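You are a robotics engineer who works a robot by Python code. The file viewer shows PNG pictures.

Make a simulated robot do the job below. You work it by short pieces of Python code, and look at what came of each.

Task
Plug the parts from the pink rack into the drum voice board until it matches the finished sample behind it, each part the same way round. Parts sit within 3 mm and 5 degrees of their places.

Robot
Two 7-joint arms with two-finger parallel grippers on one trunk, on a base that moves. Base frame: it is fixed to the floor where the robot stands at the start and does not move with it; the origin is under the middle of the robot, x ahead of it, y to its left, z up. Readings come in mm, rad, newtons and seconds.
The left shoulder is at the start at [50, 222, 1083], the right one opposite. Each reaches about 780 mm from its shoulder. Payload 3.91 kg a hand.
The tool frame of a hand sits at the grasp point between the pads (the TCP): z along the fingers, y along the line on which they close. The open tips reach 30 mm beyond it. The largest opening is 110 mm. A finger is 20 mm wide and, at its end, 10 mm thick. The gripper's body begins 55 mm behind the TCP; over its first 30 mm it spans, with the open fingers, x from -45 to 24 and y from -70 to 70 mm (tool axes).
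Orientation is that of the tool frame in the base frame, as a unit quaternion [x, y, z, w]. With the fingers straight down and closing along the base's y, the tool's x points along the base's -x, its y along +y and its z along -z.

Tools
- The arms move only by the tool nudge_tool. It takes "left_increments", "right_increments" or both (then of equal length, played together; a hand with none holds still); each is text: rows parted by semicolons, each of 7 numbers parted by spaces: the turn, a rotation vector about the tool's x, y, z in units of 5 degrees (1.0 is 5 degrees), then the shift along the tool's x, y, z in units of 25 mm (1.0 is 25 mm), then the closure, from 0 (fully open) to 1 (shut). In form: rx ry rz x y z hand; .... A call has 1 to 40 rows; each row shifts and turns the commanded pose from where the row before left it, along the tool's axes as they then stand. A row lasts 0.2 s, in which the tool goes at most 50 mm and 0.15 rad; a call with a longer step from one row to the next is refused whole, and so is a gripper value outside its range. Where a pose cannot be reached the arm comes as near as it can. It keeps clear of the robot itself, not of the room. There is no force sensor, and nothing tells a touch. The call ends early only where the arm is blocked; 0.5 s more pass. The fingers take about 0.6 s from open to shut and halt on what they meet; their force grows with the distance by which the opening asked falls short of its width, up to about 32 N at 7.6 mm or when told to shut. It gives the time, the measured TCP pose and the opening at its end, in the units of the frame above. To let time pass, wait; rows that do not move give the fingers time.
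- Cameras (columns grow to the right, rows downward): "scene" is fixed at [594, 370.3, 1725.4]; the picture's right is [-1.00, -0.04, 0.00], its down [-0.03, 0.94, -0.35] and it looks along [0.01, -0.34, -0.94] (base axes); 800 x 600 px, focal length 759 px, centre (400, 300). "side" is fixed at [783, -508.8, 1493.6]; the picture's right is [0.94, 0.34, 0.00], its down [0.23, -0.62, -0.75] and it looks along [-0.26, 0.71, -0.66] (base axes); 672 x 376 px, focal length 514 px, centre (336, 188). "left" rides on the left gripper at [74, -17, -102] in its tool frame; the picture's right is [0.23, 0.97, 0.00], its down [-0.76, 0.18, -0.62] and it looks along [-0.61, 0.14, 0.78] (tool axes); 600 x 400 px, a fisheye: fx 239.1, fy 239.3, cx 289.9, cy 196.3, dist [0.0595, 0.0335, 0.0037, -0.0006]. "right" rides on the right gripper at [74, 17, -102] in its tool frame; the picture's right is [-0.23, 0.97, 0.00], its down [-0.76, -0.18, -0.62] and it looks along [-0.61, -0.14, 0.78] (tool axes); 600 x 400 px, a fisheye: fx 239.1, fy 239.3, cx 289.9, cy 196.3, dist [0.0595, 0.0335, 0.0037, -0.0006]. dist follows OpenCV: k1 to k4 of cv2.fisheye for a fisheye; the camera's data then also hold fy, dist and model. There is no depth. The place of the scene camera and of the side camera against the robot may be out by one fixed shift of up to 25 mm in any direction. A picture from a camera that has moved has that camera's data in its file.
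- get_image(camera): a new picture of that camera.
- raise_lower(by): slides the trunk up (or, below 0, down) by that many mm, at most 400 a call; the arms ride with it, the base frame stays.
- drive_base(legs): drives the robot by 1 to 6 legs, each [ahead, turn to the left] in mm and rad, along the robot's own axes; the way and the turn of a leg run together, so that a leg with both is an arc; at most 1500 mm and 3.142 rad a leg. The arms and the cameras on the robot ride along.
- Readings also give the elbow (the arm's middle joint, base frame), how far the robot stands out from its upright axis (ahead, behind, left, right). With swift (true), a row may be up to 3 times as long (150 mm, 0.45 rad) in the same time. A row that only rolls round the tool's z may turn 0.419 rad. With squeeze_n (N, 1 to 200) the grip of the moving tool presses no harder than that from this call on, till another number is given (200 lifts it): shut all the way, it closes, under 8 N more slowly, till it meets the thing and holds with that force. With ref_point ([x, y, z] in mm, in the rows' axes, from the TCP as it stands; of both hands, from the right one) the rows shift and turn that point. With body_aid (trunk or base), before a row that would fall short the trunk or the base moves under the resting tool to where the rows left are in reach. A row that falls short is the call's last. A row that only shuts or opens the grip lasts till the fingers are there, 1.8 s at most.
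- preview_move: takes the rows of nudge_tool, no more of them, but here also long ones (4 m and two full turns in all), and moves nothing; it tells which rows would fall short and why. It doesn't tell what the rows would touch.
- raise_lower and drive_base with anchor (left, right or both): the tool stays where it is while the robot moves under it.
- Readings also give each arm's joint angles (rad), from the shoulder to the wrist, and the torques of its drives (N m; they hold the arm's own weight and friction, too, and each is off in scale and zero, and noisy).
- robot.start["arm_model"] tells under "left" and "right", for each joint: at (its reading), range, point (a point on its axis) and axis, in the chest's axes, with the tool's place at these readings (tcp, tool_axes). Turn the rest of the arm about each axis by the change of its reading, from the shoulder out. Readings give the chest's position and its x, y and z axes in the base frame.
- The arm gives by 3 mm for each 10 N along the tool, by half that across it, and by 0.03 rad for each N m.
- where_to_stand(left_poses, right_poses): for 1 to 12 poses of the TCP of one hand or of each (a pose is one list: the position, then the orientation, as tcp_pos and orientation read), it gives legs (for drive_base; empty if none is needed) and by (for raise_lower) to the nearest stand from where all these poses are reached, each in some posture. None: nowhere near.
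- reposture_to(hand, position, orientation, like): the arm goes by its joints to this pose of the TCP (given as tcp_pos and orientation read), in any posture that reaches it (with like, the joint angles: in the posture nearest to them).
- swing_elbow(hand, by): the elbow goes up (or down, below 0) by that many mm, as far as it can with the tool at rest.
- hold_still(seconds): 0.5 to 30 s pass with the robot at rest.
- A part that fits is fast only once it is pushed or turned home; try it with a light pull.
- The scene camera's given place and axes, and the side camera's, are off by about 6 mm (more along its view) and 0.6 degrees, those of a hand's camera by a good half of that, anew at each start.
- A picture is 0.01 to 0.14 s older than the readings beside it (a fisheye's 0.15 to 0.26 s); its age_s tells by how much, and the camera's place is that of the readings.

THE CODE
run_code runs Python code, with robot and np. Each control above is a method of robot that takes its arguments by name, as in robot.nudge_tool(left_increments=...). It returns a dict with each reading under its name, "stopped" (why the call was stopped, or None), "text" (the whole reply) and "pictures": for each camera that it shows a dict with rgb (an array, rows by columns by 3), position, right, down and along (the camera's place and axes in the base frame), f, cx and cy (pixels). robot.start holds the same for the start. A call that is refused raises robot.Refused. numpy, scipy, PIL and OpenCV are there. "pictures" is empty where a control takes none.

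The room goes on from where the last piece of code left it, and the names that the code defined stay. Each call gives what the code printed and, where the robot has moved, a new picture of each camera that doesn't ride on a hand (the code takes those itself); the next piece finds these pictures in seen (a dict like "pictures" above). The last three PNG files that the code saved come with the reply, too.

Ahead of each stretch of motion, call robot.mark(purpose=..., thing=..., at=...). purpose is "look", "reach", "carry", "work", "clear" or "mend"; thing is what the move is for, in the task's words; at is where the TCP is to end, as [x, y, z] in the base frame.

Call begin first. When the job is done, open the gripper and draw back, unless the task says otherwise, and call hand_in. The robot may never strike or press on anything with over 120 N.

Request:
begin()

```text
The code runs in /workdir/runs/start0.
time: 0.0
left_tcp_pos: [373.6, 155.5, 1091.7]
left_orientation: [0.0, 1.0, -0.001, 0.001]
left_width: 110.1
left_joint angles: [1.869, 0.7, -1.251, 1.85, -1.182, 1.981, -1.871]
left_joint torques: [8.25, -0.07, 4.93, -2.0, -0.09, -0.02, -0.01]
left_elbow: [276.2, 399.5, 1162.3]
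right_tcp_pos: [364.8, -170.7, 1107.4]
right_orientation: [0.0, 1.0, 0.0, -0.001]
right_width: 110.1
right_joint angles: [2.194, 0.766, -1.604, 1.847, -1.019, 1.822, -1.998]
right_joint torques: [9.74, -1.98, 5.67, -1.93, -0.13, -0.13, 0.11]
right_elbow: [236.3, -410.5, 1215.8]
trunk travel left (down, up): [-325.0, 157.0]
robot x, y, heading: [-2.7, -1.2, -0.003]
stands out: [418.0, 293.0, 467.0, 475.0]
chest position: [0.3, 1.0, 1083.0]
chest axes: [[1.0, 0.0, 0.0], [0.0, 1.0, 0.0], [0.0, 0.0, 1.0]]
at 0 s; pictures: scene, side
```

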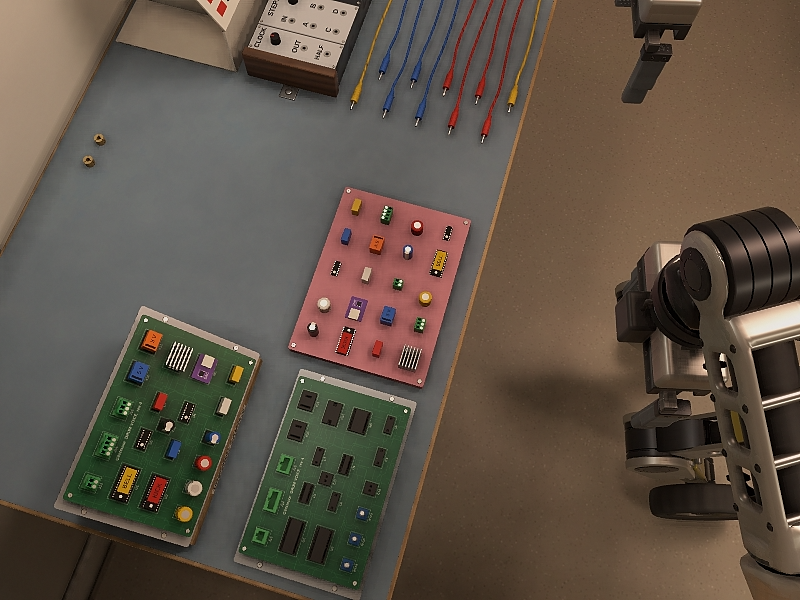

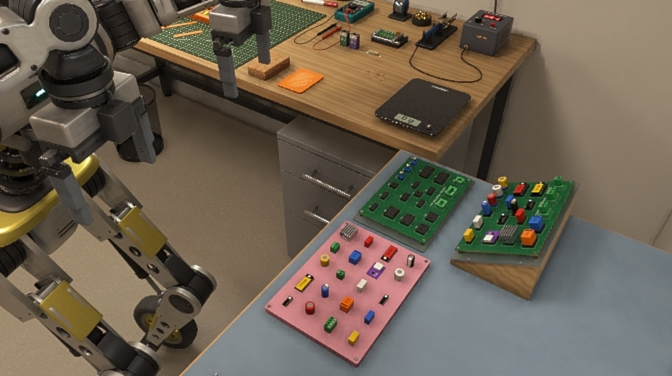

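```python
import numpy as np, cv2, json
from PIL import Image
s=robot.start
for k,v in s.items():
    if k not in('pictures','text'): print(k,v)
P=s['pictures']
for k,v in P.items():
    print(k,{a:b for a,b in v.items() if a!='rgb'})
def save(name,img,box=None,sc=1):
    im=Image.fromarray(img)
    if box: im=im.crop(box)
    im=im.resize((int(im.width*sc),int(im.height*sc)),Image.LANCZOS)
    im.save(name)
sc0=P['scene']['rgb']; sd0=P['side']['rgb']
save('a.png',sc0,(40,290,280,560),4.5)
save('b.png',sc0,(270,170,490,400),5)
save('c.png',sc0,(220,360,430,600),5)
```

```text
stopped None
time 0.0
left_tcp_pos [373.6, 155.5, 1091.7]
left_orientation [0.0, 1.0, -0.001, 0.001]
left_width 110.1
left_joint angles [1.869, 0.7, -1.251, 1.85, -1.182, 1.981, -1.871]
left_joint torques [8.25, -0.07, 4.93, -2.0, -0.09, -0.02, -0.01]
left_elbow [276.2, 399.5, 1162.3]
right_tcp_pos [364.8, -170.7, 1107.4]
right_orientation [0.0, 1.0, 0.0, -0.001]
right_width 110.1
right_joint angles [2.194, 0.766, -1.604, 1.847, -1.019, 1.822, -1.998]
right_joint torques [9.74, -1.98, 5.67, -1.93, -0.13, -0.13, 0.11]
right_elbow [236.3, -410.5, 1215.8]
trunk travel left (down, up) [-325.0, 157.0]
robot x, y, heading [-2.7, -1.2, -0.003]
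stands out [418.0, 293.0, 467.0, 475.0]
chest position [0.3, 1.0, 1083.0]
chest axes [[1.0, 0.0, 0.0], [0.0, 1.0, 0.0], [0.0, 0.0, 1.0]]
arm_model {'left': {'at': [1.86925, 0.70005, -1.2521, 1.85022, -1.18106, 1.98008, -1.87099], 'range': [[-1.15192, 2.96706], [-0.40143, 2.56563], [-2.56563, 2.56563], [0.03491, 2.51327], [-2.86234, 2.86234], [-2.00713, 2.00713], [-3.00197, 3.00197]], 'point': [[50.0, 157.8, 0.0], [50.0, 222.2, 0.0], [115.3, 279.8, 20.1], [277.4, 399.4, 76.5], [319.2, 327.1, 120.2], [372.5, 155.6, 198.3], [372.5, 155.5, 143.3]], 'axis': [[0.0, -1.0, 0.0], [-0.294, 0.0, 0.9558], [-0.731, -0.6442, -0.2249], [0.4721, -0.2396, -0.8483], [-0.2719, 0.8759, -0.3987], [0.9551, 0.2964, -0.0001], [-0.0001, 0.0007, 1.0]], 'slides': [False, False, False, False, False, False, False], 'tcp': [372.5, 155.4, 8.3], 'tool_axes': [[-1.0, -0.0008, -0.0001], [-0.0008, 1.0, -0.0007], [0.0001, -0.0007, -1.0]]}, 'right': {'at': [2.1937, 0.7662, -1.60431, 1.84569, -1.02014, 1.82212, -1.99858], 'range': [[-1.15192, 2.96706], [-0.40143, 2.56563], [-2.56563, 2.56563], [0.03491, 2.51327], [-2.86234, 2.86234], [-2.00713, 2.00713], [-3.00197, 3.00197]], 'point': [[50.0, -157.8, 0.0], [50.0, -222.2, 0.0], [102.2, -284.1, 37.5], [235.8, -414.2, 132.6], [287.3, -342.4, 165.7], [365.9, -169.8, 214.4], [365.9, -169.8, 159.4]], 'axis': [[0.0, -1.0, 0.0], [0.5834, 0.0, -0.8122], [0.5852, -0.6934, 0.4204], [-0.5642, 0.0241, 0.8253], [0.4017, 0.8813, 0.2488], [-0.9099, 0.4147, -0.0001], [0.0002, 0.0, -1.0]], 'slides': [False, False, False, False, False, False, False], 'tcp': [365.9, -169.8, 24.4], 'tool_axes': [[-1.0, -0.0001, -0.0002], [-0.0001, 1.0, 0.0], [0.0002, 0.0, -1.0]]}}
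scene {'position': array([ 594. ,  370.3, 1725.4]), 'right': array([-0.9994, -0.0358,  0.    ]), 'down': array([-0.0336,  0.9379, -0.3452]), 'along': array([ 0.0123, -0.345 , -0.9385]), 'f': 759.3, 'cx': 400.0, 'cy': 300.0, 'age_s': 0.061}
right {'position': array([ 292.1, -153.5, 1207.6]), 'right': array([ 2.270e-01,  9.739e-01, -9.000e-04]), 'down': array([ 0.7613, -0.1769,  0.6237]), 'along': array([ 0.6073, -0.1422, -0.7817]), 'f': 239.1, 'cx': 289.9, 'cy': 196.3, 'fy': 239.3, 'dist': array([ 0.0595,  0.0335,  0.0037, -0.0006]), 'model': 'fisheye', 'age_s': 0.191}
left {'position': array([ 298. ,  137.7, 1191.1]), 'right': array([-0.2275,  0.9738, -0.0015]), 'down': array([0.761 , 0.1788, 0.6237]), 'along': array([ 0.6076,  0.1406, -0.7817]), 'f': 239.1, 'cx': 289.9, 'cy': 196.3, 'fy': 239.3, 'dist': array([ 0.0595,  0.0335,  0.0037, -0.0006]), 'model': 'fisheye', 'age_s': 0.245}
side {'position': array([ 783. , -508.8, 1493.6]), 'right': array([0.9386, 0.345 , 0.    ]), 'down': array([ 0.227 , -0.6174, -0.7532]), 'along': array([-0.2599,  0.707 , -0.6578]), 'f': 514.1, 'cx': 336.0, 'cy': 188.0, 'age_s': 0.052}
at 0 s; pictures: a.png, b.png, c.png
```

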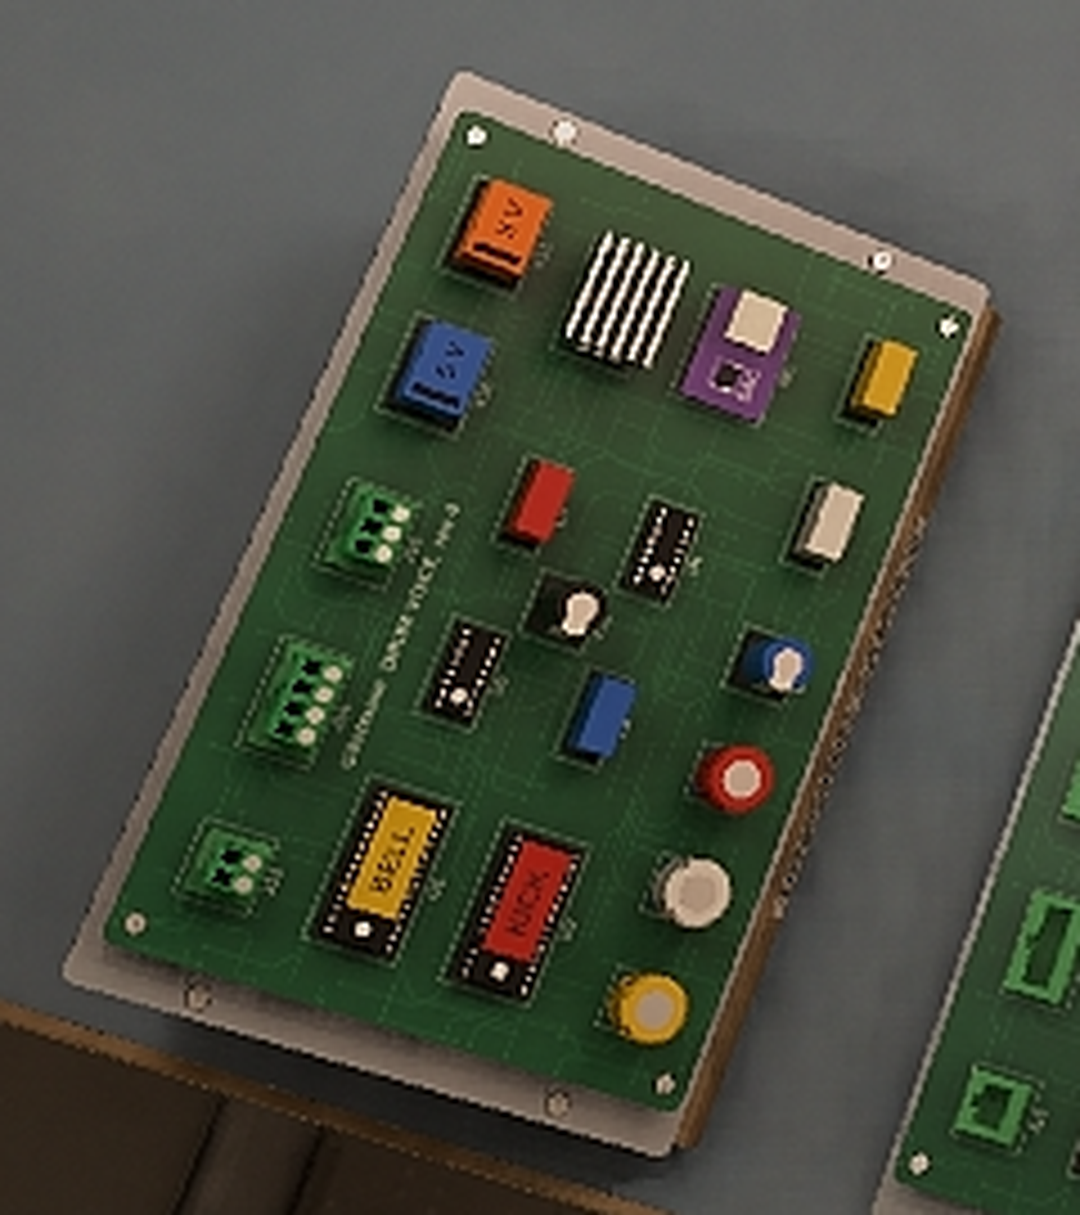

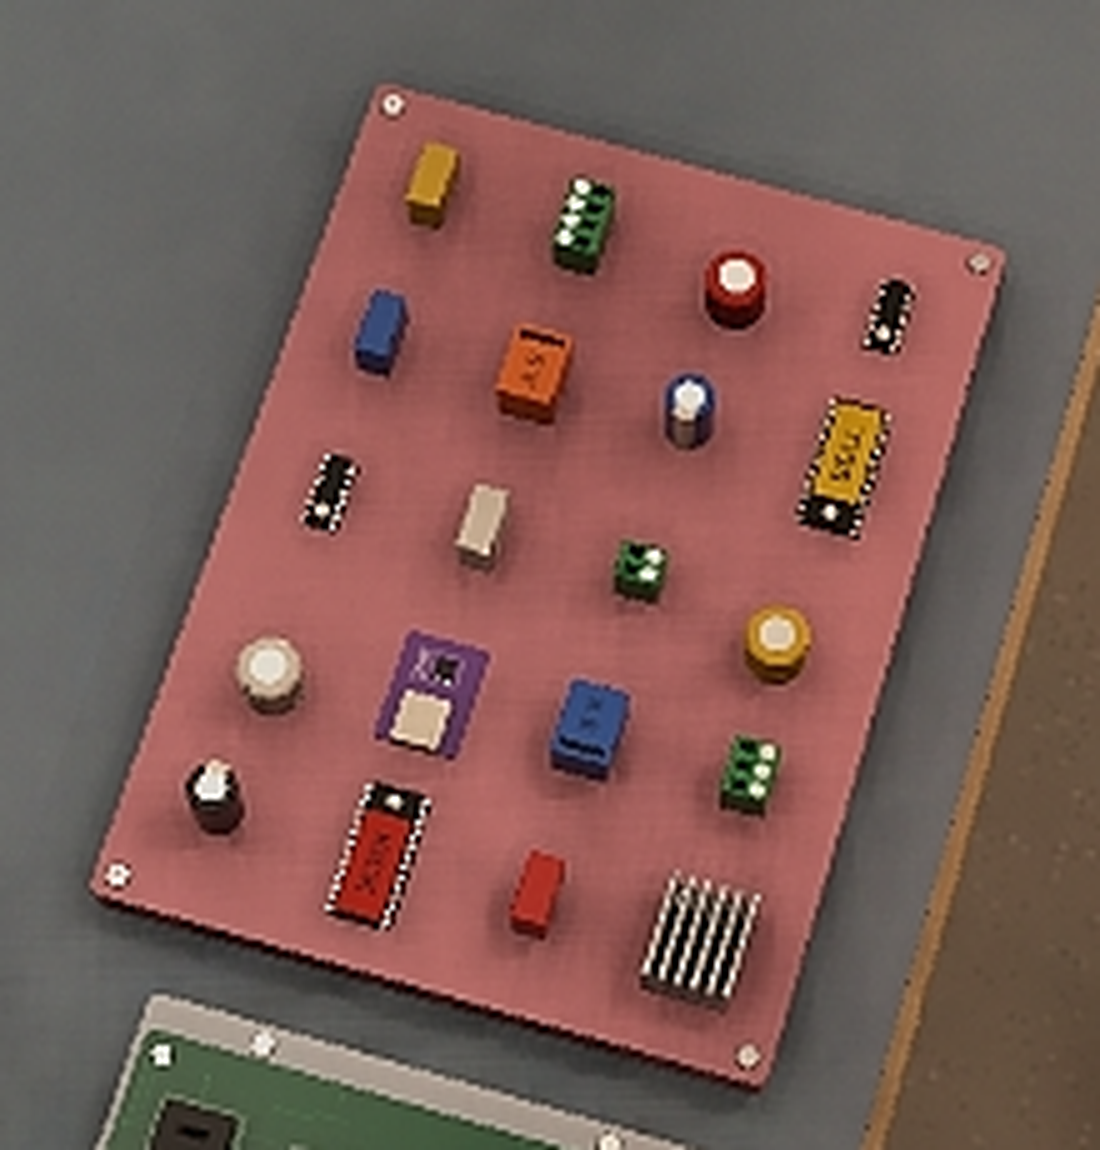

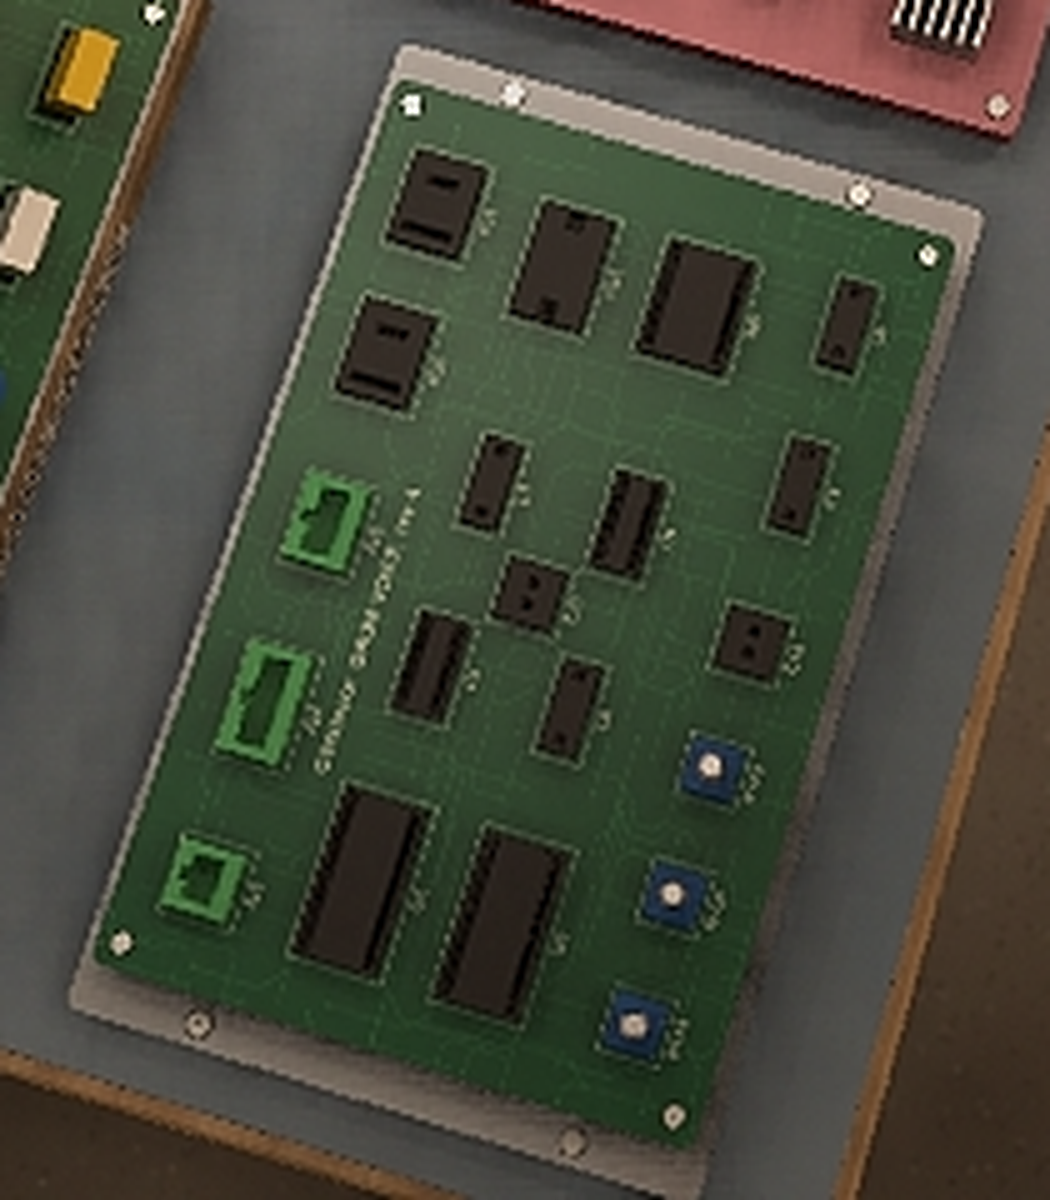

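```python
save('a.png',P['left']['rgb'],None,2)
save('b.png',P['right']['rgb'],None,2)
save('c.png',sd0,(250,140,600,376),3.6)
r=robot.get_image(camera='scene'); print({k:v for k,v in r.items() if k!='pictures'})
print(np.abs(r['pictures']['scene']['rgb'].astype(float)-sc0).mean())
import os; print(os.listdir('.'))
print([m for m in dir(robot) if not m.startswith('_')])
```

```text
{'stopped': None, 'text': 'taken', 'taken': ''}
0.7965076388888889
['now.json', '.link', '.new', 'a.png', '.mark', 'c.png', '.shown', 'printed.txt', 'pics', 'b.png']
['Refused', 'start']
at 0 s; pictures: a.png, b.png, c.png
```

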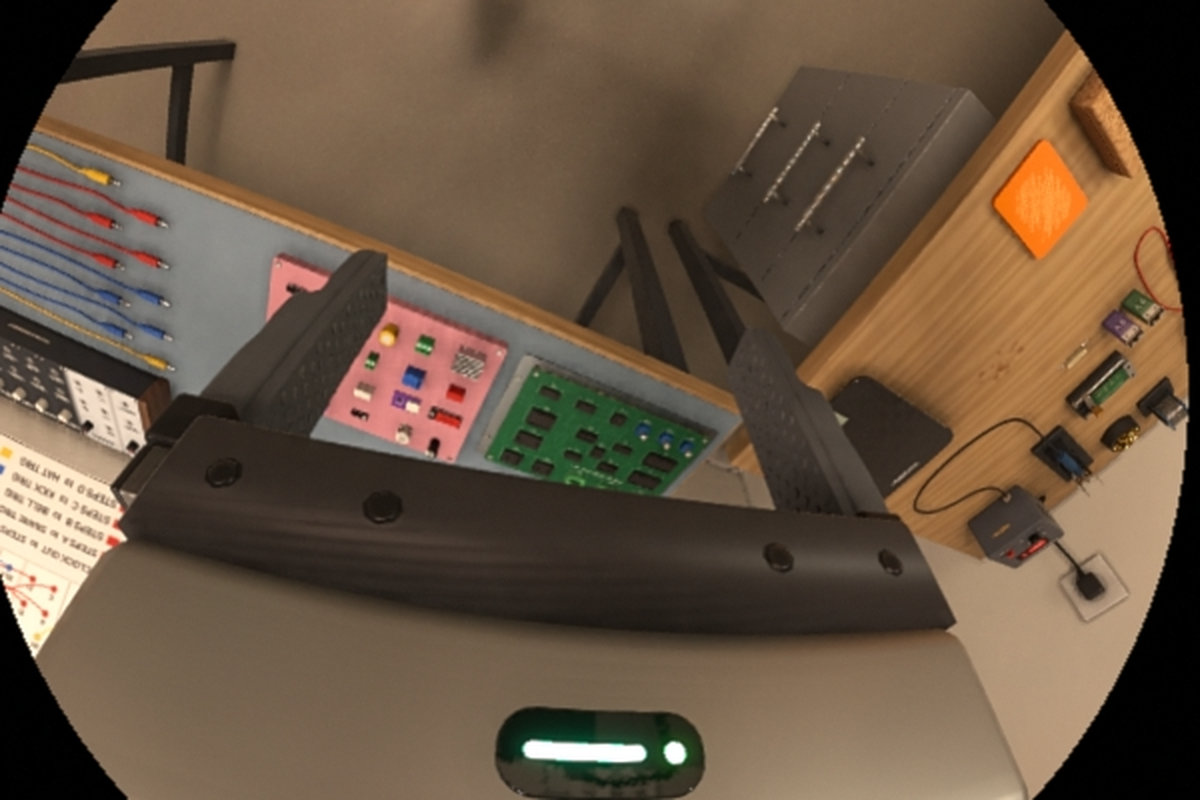

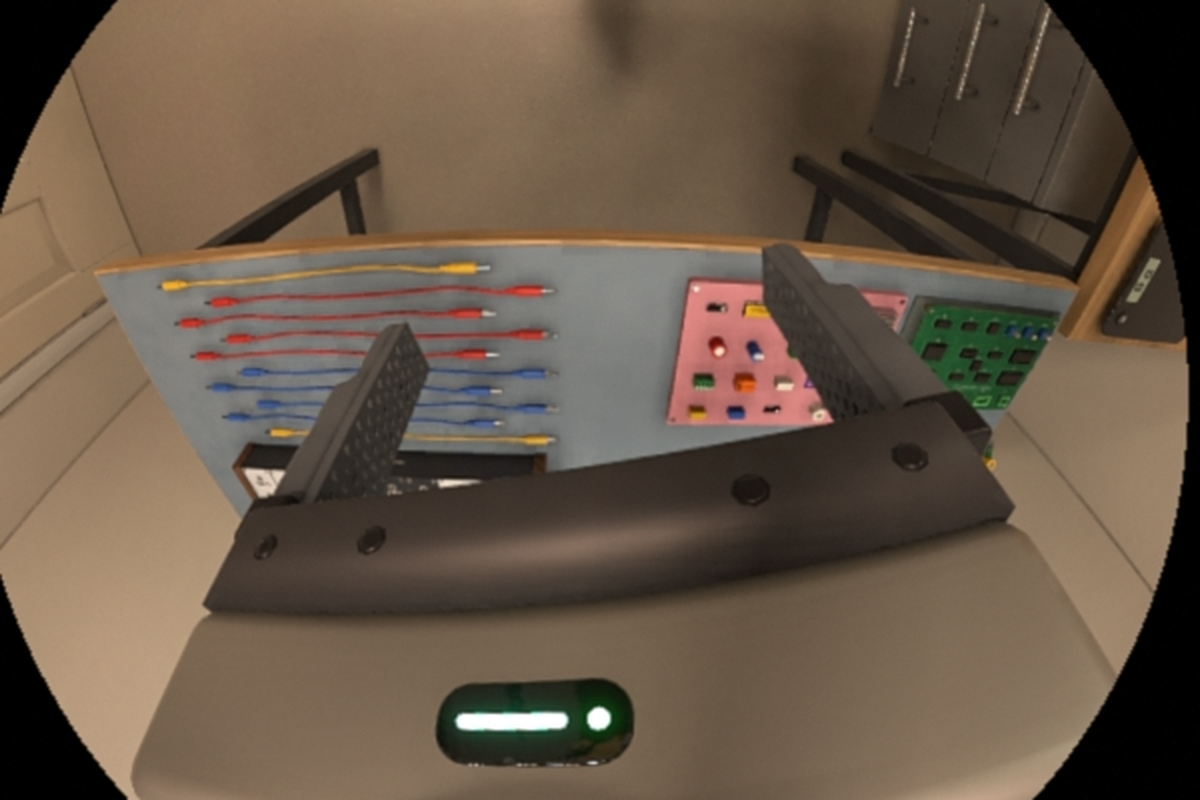

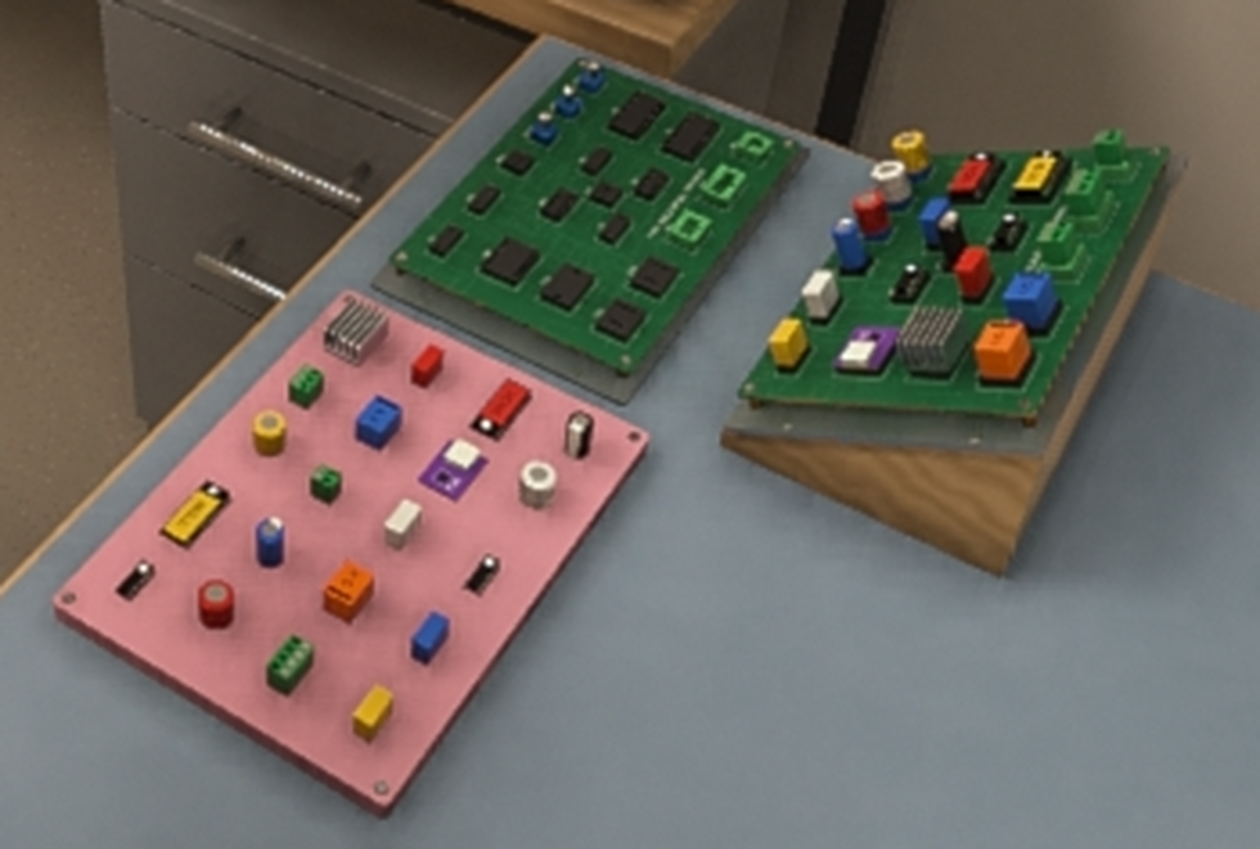

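```python
lib=r'''
import numpy as np, cv2, pickle
from PIL import Image, ImageDraw
from scipy.spatial.transform import Rotation as Rot
from scipy.optimize import least_squares
def camR(c):
    M=np.array([c['right'],c['down'],c['along']],float).T
    U,_,Vt=np.linalg.svd(M); return U@Vt
def proj(c,X):
    X=np.atleast_2d(np.asarray(X,float))
    p=(X-c['position'])@camR(c)
    if c.get('model')=='fisheye':
        r=np.hypot(p[:,0],p[:,1])+1e-12; th=np.arctan2(r,p[:,2]); k=c['dist']
        td=th*(1+k[0]*th**2+k[1]*th**4+k[2]*th**6+k[3]*th**8)
        return np.c_[c['cx']+c['f']*td*p[:,0]/r, c['cy']+c['fy']*td*p[:,1]/r]
    return np.c_[c['cx']+c['f']*p[:,0]/p[:,2], c['cy']+c['f']*p[:,1]/p[:,2]]
def ray(c,uv):
    uv=np.atleast_2d(np.asarray(uv,float))
    if c.get('model')=='fisheye':
        x=(uv[:,0]-c['cx'])/c['f']; y=(uv[:,1]-c['cy'])/c['fy']; td=np.hypot(x,y)+1e-12; th=td.copy(); k=c['dist']
        for _ in range(20):
            f=th*(1+k[0]*th**2+k[1]*th**4+k[2]*th**6+k[3]*th**8)-td
            th-=f/(1+3*k[0]*th**2+5*k[1]*th**4+7*k[2]*th**6+9*k[3]*th**8)
        d=np.c_[np.sin(th)*x/td,np.sin(th)*y/td,np.cos(th)]
    else:
        d=np.c_[(uv[:,0]-c['cx'])/c['f'],(uv[:,1]-c['cy'])/c['f'],np.ones(len(uv))]
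        d/=np.linalg.norm(d,axis=1)[:,None]
    return d@camR(c).T
def onz(c,uv,z):
    d=ray(c,uv); t=(z-c['position'][2])/d[:,2]
    return c['position']+d*t[:,None]
def tri(obs):
    A=np.zeros((3,3));b=np.zeros(3)
    for c,uv in obs:
        d=ray(c,uv)[0]; M=np.eye(3)-np.outer(d,d); A+=M; b+=M@c['position']
    X=np.linalg.solve(A,b)
    return X,[np.round(proj(c,X)[0]-uv,1) for c,uv in obs]
def save(name,img,box=None,sc=1,grid=0):
    im=Image.fromarray(np.clip(img,0,255).astype(np.uint8))
    if box: im=im.crop(box)
    im=im.resize((int(im.width*sc),int(im.height*sc)),Image.BICUBIC)
    im.save(name)
'''
open('lib.py','w').write(lib); exec(lib)
np.set_printoptions(suppress=True,precision=2,linewidth=160)
def grab(cam,n=6):
    ims=[]
    for i in range(n):
        c=robot.get_image(camera=cam)['pictures'][cam]; ims.append(c['rgb'].astype(float))
    c=dict(c); c['rgb']=np.mean(ims,0); return c
import time
t=time.time()
C0={k:grab(k) for k in ['scene','side','left','right']}
print(time.time()-t)
pickle.dump(C0,open('C0.pkl','wb'))
def px(p,box,sc): return np.array([box[0]+p[0]/sc-0.5,box[1]+p[1]/sc-0.5])
S=C0['scene'];D=C0['side']
rk_s=[px(p,(270,170),5) for p in [(393,104),(979,263),(748,1056),(118,876)]]
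rk_d=[px(p,(250,140),3.6) for p in [(381,788),(68,598),(349,299),(634,436)]]
bd_s=[px(p,(220,360),5) for p in [(412,104),(928,254),(674,1116),(121,943)]]
bd_d=[px(p,(250,140),3.6) for p in [(626,360),(402,257),(583,63),(789,144)]]
sm_s=[px(p,(40,290),4.5) for p in [(476,135),(948,326),(665,1084),(135,923)]]
sm_d=[px(p,(250,140),3.6) for p in [(1028,404),(750,387),(900,160),(1160,152)]]
for a,b in [(rk_s,rk_d),(bd_s,bd_d),(sm_s,sm_d)]:
    for p,q in zip(a,b):
        X,e=tri([(S,p),(D,q)]); print(X,e, proj(C0['left'],X)*2,proj(C0['right'],X)*2)
```

```text
11.601136207580566
[ 676.42 -121.52  813.66] [array([ 4. , -0.8]), array([3.7, 0.5])] [[282.77 398.09]] [[684.04 428.84]]
[517.3  -81.04 812.55] [array([ 4.3, -1.4]), array([3.7, 0.7])] [[298.59 276.38]] [[709.8  299.03]]
[572.57 138.3  813.03] [array([ 5. , -1.1]), array([3.3, 0.4])] [[516.79 365.09]] [[910.27 312.64]]
[731.7   98.35 813.13] [array([ 4.9, -0.6]), array([3.6, 0.2])] [[464.58 466.39]] [[858.01 428.15]]
[716.91 144.09 815.12] [array([ 4.8, -0.7]), array([3.3, 0.2])] [[503.8  466.04]] [[893.4 413.7]]
[588.79 176.28 814.6 ] [array([ 4.9, -1. ]), array([3.2, 0.4])] [[551.74 385.95]] [[938.01 321.08]]
[638.75 374.35 814.62] [array([ 5.8, -1.1]), array([3.1, 0.1])] [[713.65 450.89]] [[1057.84  332.45]]
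[766.79 342.19 814.56] [array([ 5.9, -0.8]), array([ 3.3, -0.1])] [[651.28 514.4 ]] [[1007.88  413.32]]
[892.23 100.05 897.05] [array([4.3, 0. ]), array([ 3.2, -0.2])] [[449.19 592.5 ]] [[861.96 553.44]]
[778.61 128.65 834.78] [array([ 4.9, -0.5]), array([3.5, 0.1])] [[483.69 508.68]] [[880.12 461.18]]
[827.48 326.18 833.89] [array([ 6.8, -0.7]), array([ 3.9, -0.3])] [[626.76 550.48]] [[992.78 455.53]]
[942.64 298.05 896.32] [array([ 5.2, -0.2]), array([ 3.1, -0.4])] [[586.73 625.74]] [[972.86 540.71]]
at 0 s; pictures: none, as the robot has not moved
```

```python
lib2=r'''
ANG=np.deg2rad(-14.1)
EV=np.array([np.cos(ANG),np.sin(ANG),0]); EU=np.array([-np.sin(ANG),np.cos(ANG),0]); EZ=np.array([0,0,1.])
RT=np.array([EV,EU,EZ]).T   # table frame: (v,u,z) -> base
def T2B(p): return np.asarray(p,float)@RT.T
def B2T(p): return np.asarray(p,float)@RT
def rect(c,O,ex,ey,xr,yr,res=5,interp=cv2.INTER_CUBIC):
    xs=np.arange(xr[0],xr[1],1/res); ys=np.arange(yr[0],yr[1],1/res)
    X,Y=np.meshgrid(xs,ys); Pn=np.asarray(O)+X.reshape(-1,1)*ex+Y.reshape(-1,1)*ey
    uv=proj(c,Pn).astype(np.float32).reshape(len(ys),len(xs),2)
    return cv2.remap(np.asarray(c['rgb'],np.float32),uv[...,0],uv[...,1],interp)
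def gridim(im,xr,yr,res,step=10,sx=1,sy=1,lines=False):
    I=Image.fromarray(np.clip(im,0,255).astype(np.uint8)); d=ImageDraw.Draw(I)
    for x in np.arange(np.ceil(xr[0]/step)*step,xr[1],step):
        X=(x-xr[0])*res; d.line([X,0,X,I.height if lines else 8],fill=(0,255,255)); d.text((X+2,8),'%g'%(sx*x),fill=(255,255,0))
    for y in np.arange(np.ceil(yr[0]/step)*step,yr[1],step):
        Y=(y-yr[0])*res; d.line([0,Y,I.width if lines else 8,Y],fill=(0,255,255)); d.text((10,Y-5),'%g'%(sy*y),fill=(255,255,0))
    return I
def top(c,z,ur,vr,res=5,step=10,gam=1.0):
    # picture as the robot sees the table: left is +u, up is +v
    xr=(-ur[1],-ur[0]); yr=(-vr[1],-vr[0])
    im=rect(c,[0,0,z],-EU,-EV,xr,yr,res)
    im=255*(np.clip(im,0,255)/255)**gam
    return gridim(im,xr,yr,res,step,-1,-1)
'''
open('lib2.py','w').write(lib2); exec(lib2)
top(S,813,(30,290),(500,700),5).save('a.png')
top(S,819,(295,540),(510,680),5.5,gam=0.7).save('b.png')
X=[tri([(S,p),(D,q)])[0] for p,q in zip(sm_s,sm_d)]
ex=X[0]-X[3]; ex/=np.linalg.norm(ex); ey=X[1]-X[0]; ey/=np.linalg.norm(ey); print(ex,ey,np.linalg.norm(X[1]-X[0]),np.linalg.norm(X[0]-X[3]))
n=np.cross(ey,ex)
print(n)
im=rect(S,X[3]+n*0,ex,ey,(-20,225),(-20,150),5.5); gridim(255*(np.clip(im,0,255)/255)**0.8,(-20,225),(-20,150),5.5).save('c.png')
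```

```text
[-0.25 -0.97  0.  ] [-0.86  0.22 -0.47] 132.682476284233 204.32075723885853
[-0.45  0.12  0.88]
at 0 s; pictures: a.png, b.png, c.png
```

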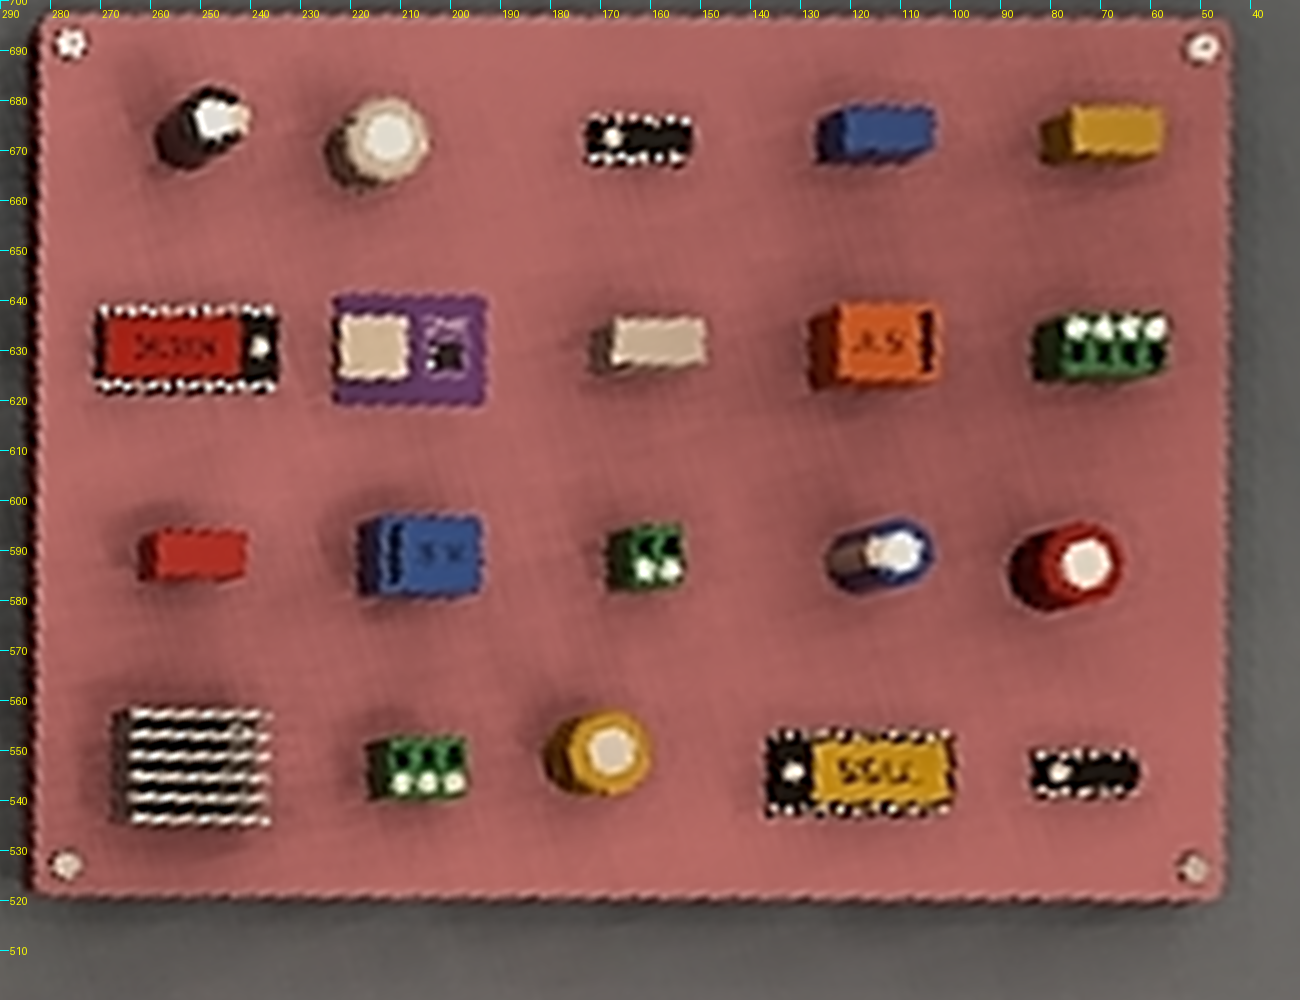

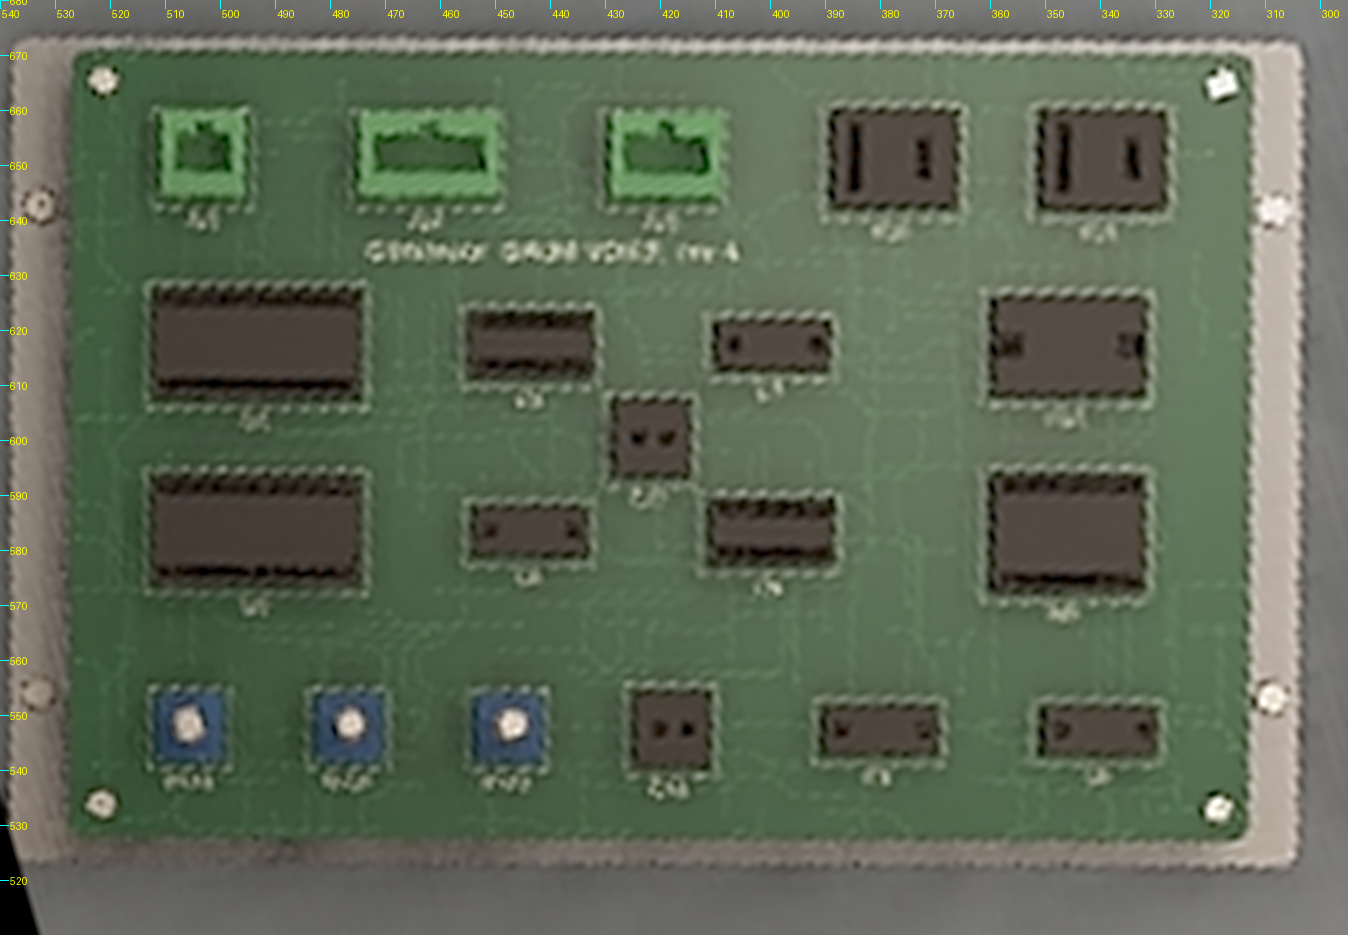

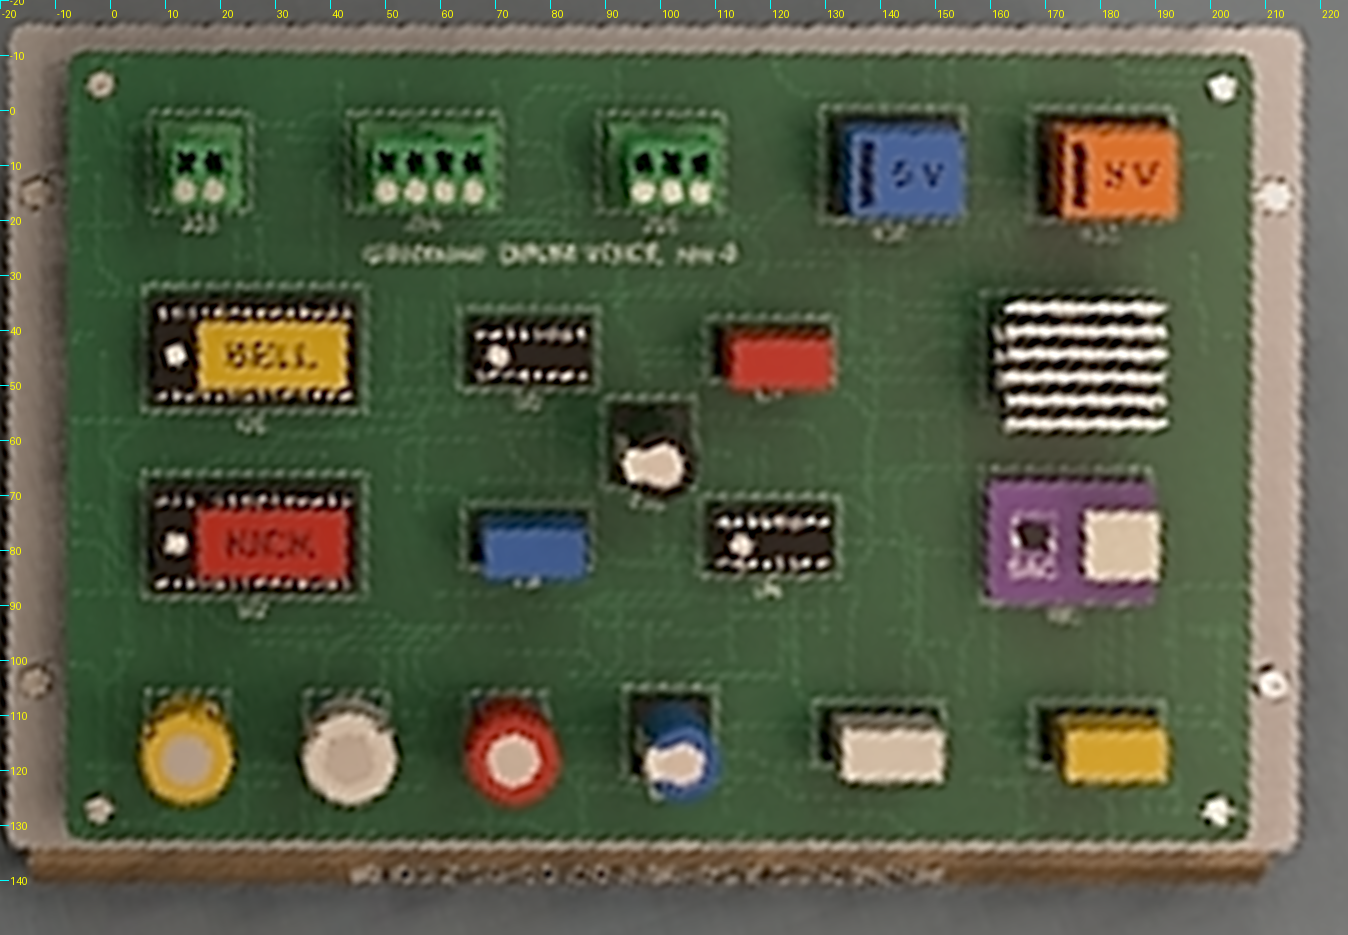

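```python
lib3=r'''
def Rtool(psi):
    # fingers down, tool x at azimuth psi (deg) in the table frame (0 = +v, 90 = +u)
    a=np.deg2rad(psi)+ANG
    x=np.array([np.cos(a),np.sin(a),0]); z=np.array([0,0,-1.]); y=np.cross(z,x)
    return np.array([x,y,z]).T
def quat(R): return Rot.from_matrix(R).as_quat()
'''
open('lib3.py','w').write(lib3); exec(lib3)
poses=[]
for (v,u) in [(545,65),(675,65),(655,510),(545,510),(600,280)]:
    for psi in (-90,90):
        poses.append([float(x) for x in list(T2B([v,u,843]))+list(quat(Rtool(psi)))])
r=robot.where_to_stand(left_poses=poses); print({k:v for k,v in r.items() if k!='pictures'})
# FK model for posture planning
AM=robot.start['arm_model']['left']
def fk(q,AM=AM):
    R=np.eye(3); t=np.zeros(3); pts=[]
    for i in range(7):
        a=np.array(AM['axis'][i]); p=np.array(AM['point'][i]); pts.append(R@p+t)
        Ri=Rot.from_rotvec(a/np.linalg.norm(a)*(q[i]-AM['at'][i])).as_matrix()
        t=R@(p-Ri@p)+t; R=R@Ri
    return R@np.array(AM['tcp'])+t, R@np.array(AM['tool_axes']).T, pts
def ik(p,R,q0):
    lo,hi=np.array(AM['range']).T
    f=lambda q:np.r_[(fk(q)[0]-p),300*Rot.from_matrix(fk(q)[1]@R.T).as_rotvec(),2*(q-q0)]
    s=least_squares(f,np.clip(q0,lo+1e-3,hi-1e-3),bounds=(lo,hi)); return s.x,np.abs(s.fun[:6]).max()
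base=np.array([168,20.6,1083])
for (v,u) in [(587,208),(545,65),(675,65),(655,510),(545,510)]:
    for psi in (-90,90):
        q0=np.array(AM['at']); q0[6]=np.deg2rad(psi+30)
        Rr=RT.T@Rtool(psi)
        q,e=ik(np.array([v,u,843])-base,Rr,q0); print(v,u,psi,q,round(e,2),fk(q)[2][3]+base)
```

```text
{'stopped': None, 'text': 'legs: [[300.0, 0.0]]\nby: 0.0', 'legs': [[300.0, 0.0]], 'by': 0.0}
587 208 -90 [ 1.4   0.83 -1.53  1.9  -1.7   1.53 -0.51] 0.01 [ 429.93  449.77 1048.16]
587 208 90 [ 1.4   0.83 -1.53  1.9  -1.7   1.53  2.63] 0.01 [ 429.95  449.75 1048.16]
545 65 -90 [ 1.4   0.43 -1.54  1.89 -1.74  1.58 -0.11] 0.02 [ 492.56  348.91 1034.84]
545 65 90 [ 1.27  0.42 -1.4   1.89 -1.82  1.69  3.  ] 0.04 [ 486.03  345.96 1002.49]
675 65 -90 [ 1.46  0.26 -1.58  1.28 -1.66  1.51 -0.54] 0.01 [ 508.99  300.47 1051.96]
675 65 90 [ 1.46  0.26 -1.58  1.28 -1.66  1.51  2.6 ] 0.01 [ 508.99  300.44 1051.96]
655 510 -90 [ 1.44  1.11 -1.55  1.14 -1.59  1.46 -1.54] 0.02 [ 368.12  499.83 1063.97]
655 510 90 [ 1.44  1.11 -1.55  1.14 -1.59  1.46  1.61] 0.02 [ 368.13  499.82 1063.97]
545 510 -90 [ 1.46  1.49 -1.62  1.66 -1.59  1.42 -1.4 ] 0.01 [ 261.11  537.88 1077.39]
545 510 90 [ 1.46  1.49 -1.62  1.66 -1.59  1.42  1.74] 0.01 [ 261.12  537.88 1077.39]
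at 0 s; pictures: scene, side
```

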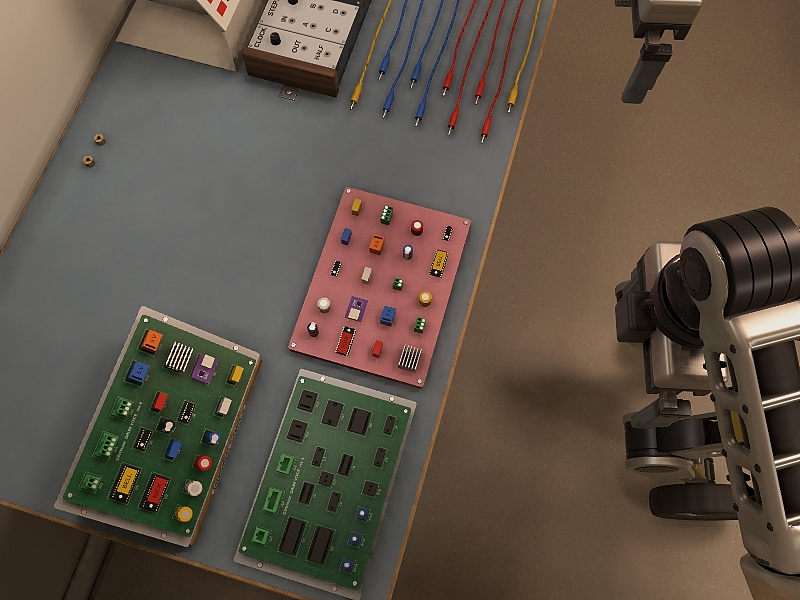

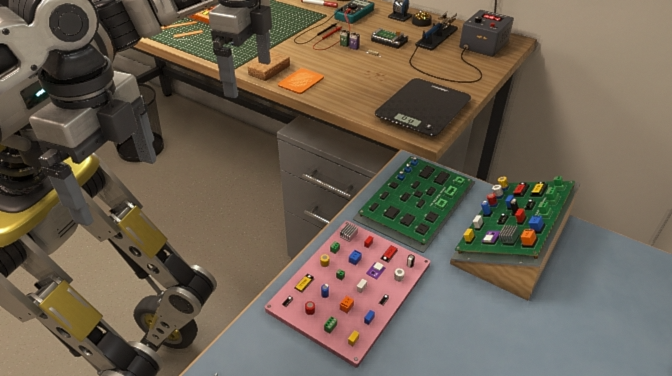

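```python
LOG=[]
def rd(r):
    return {k:v for k,v in r.items() if k not in('pictures','text')}
robot.mark(purpose='reach',thing='parts in the pink rack',at=[578.0,38.0,1092.0])
r=robot.drive_base(legs=[[180,-0.246]]); print(rd(r)); LOG.append(rd(r))
C1={k:grab(k,3) for k in ['left','right']}
for k in C1: print({a:b for a,b in C1[k].items() if a!='rgb'})
save('a.png',C1['left']['rgb'],None,2)
save('b.png',C1['right']['rgb'],None,2)
```

```text
{'stopped': None, 'time': 1.8, 'left_tcp_pos': [578.9, 38.0, 1092.3], 'left_orientation': [0.12, 0.993, 0.0, 0.001], 'left_width': 110.1, 'left_joint angles': [1.869, 0.7, -1.251, 1.85, -1.18, 1.981, -1.869], 'left_joint torques': [8.34, 0.3, 5.08, -2.03, -0.13, -0.03, -0.03], 'left_elbow': [545.5, 298.6, 1162.4], 'right_tcp_pos': [495.1, -275.6, 1107.4], 'right_orientation': [0.122, 0.992, -0.001, 0.0], 'right_width': 110.1, 'right_joint angles': [2.192, 0.766, -1.604, 1.847, -1.021, 1.822, -1.998], 'right_joint torques': [9.37, -2.51, 5.54, -2.01, -0.17, -0.11, 0.09], 'right_elbow': [305.8, -481.3, 1214.2], 'trunk travel left (down, up)': [-325.0, 157.0], 'robot x, y, heading': [179.3, -24.0, -0.245], 'stands out': [417.0, 293.0, 466.0, 475.0], 'chest position': [180.0, -22.4, 1084.0], 'chest axes': [[0.9704, -0.2417, -0.0003], [0.2417, 0.9704, 0.0001], [0.0003, -0.0001, 1.0]]}
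{'position': array([ 502.5,   39.2, 1191. ]), 'right': array([ 0.01,  1.  , -0.  ]), 'down': array([ 0.78, -0.01,  0.62]), 'along': array([ 0.62, -0.01, -0.78]), 'f': 239.1, 'cx': 289.9, 'cy': 196.3, 'fy': 239.3, 'dist': array([ 0.06,  0.03,  0.  , -0.  ]), 'model': 'fisheye', 'age_s': 0.242}
{'position': array([ 426.8, -243.1, 1208.3]), 'right': array([0.46, 0.89, 0.  ]), 'down': array([ 0.7 , -0.36,  0.62]), 'along': array([ 0.55, -0.28, -0.78]), 'f': 239.1, 'cx': 289.9, 'cy': 196.3, 'fy': 239.3, 'dist': array([ 0.06,  0.03,  0.  , -0.  ]), 'model': 'fisheye', 'age_s': 0.187}
at 2 s; pictures: scene, side, a.png, b.png
```

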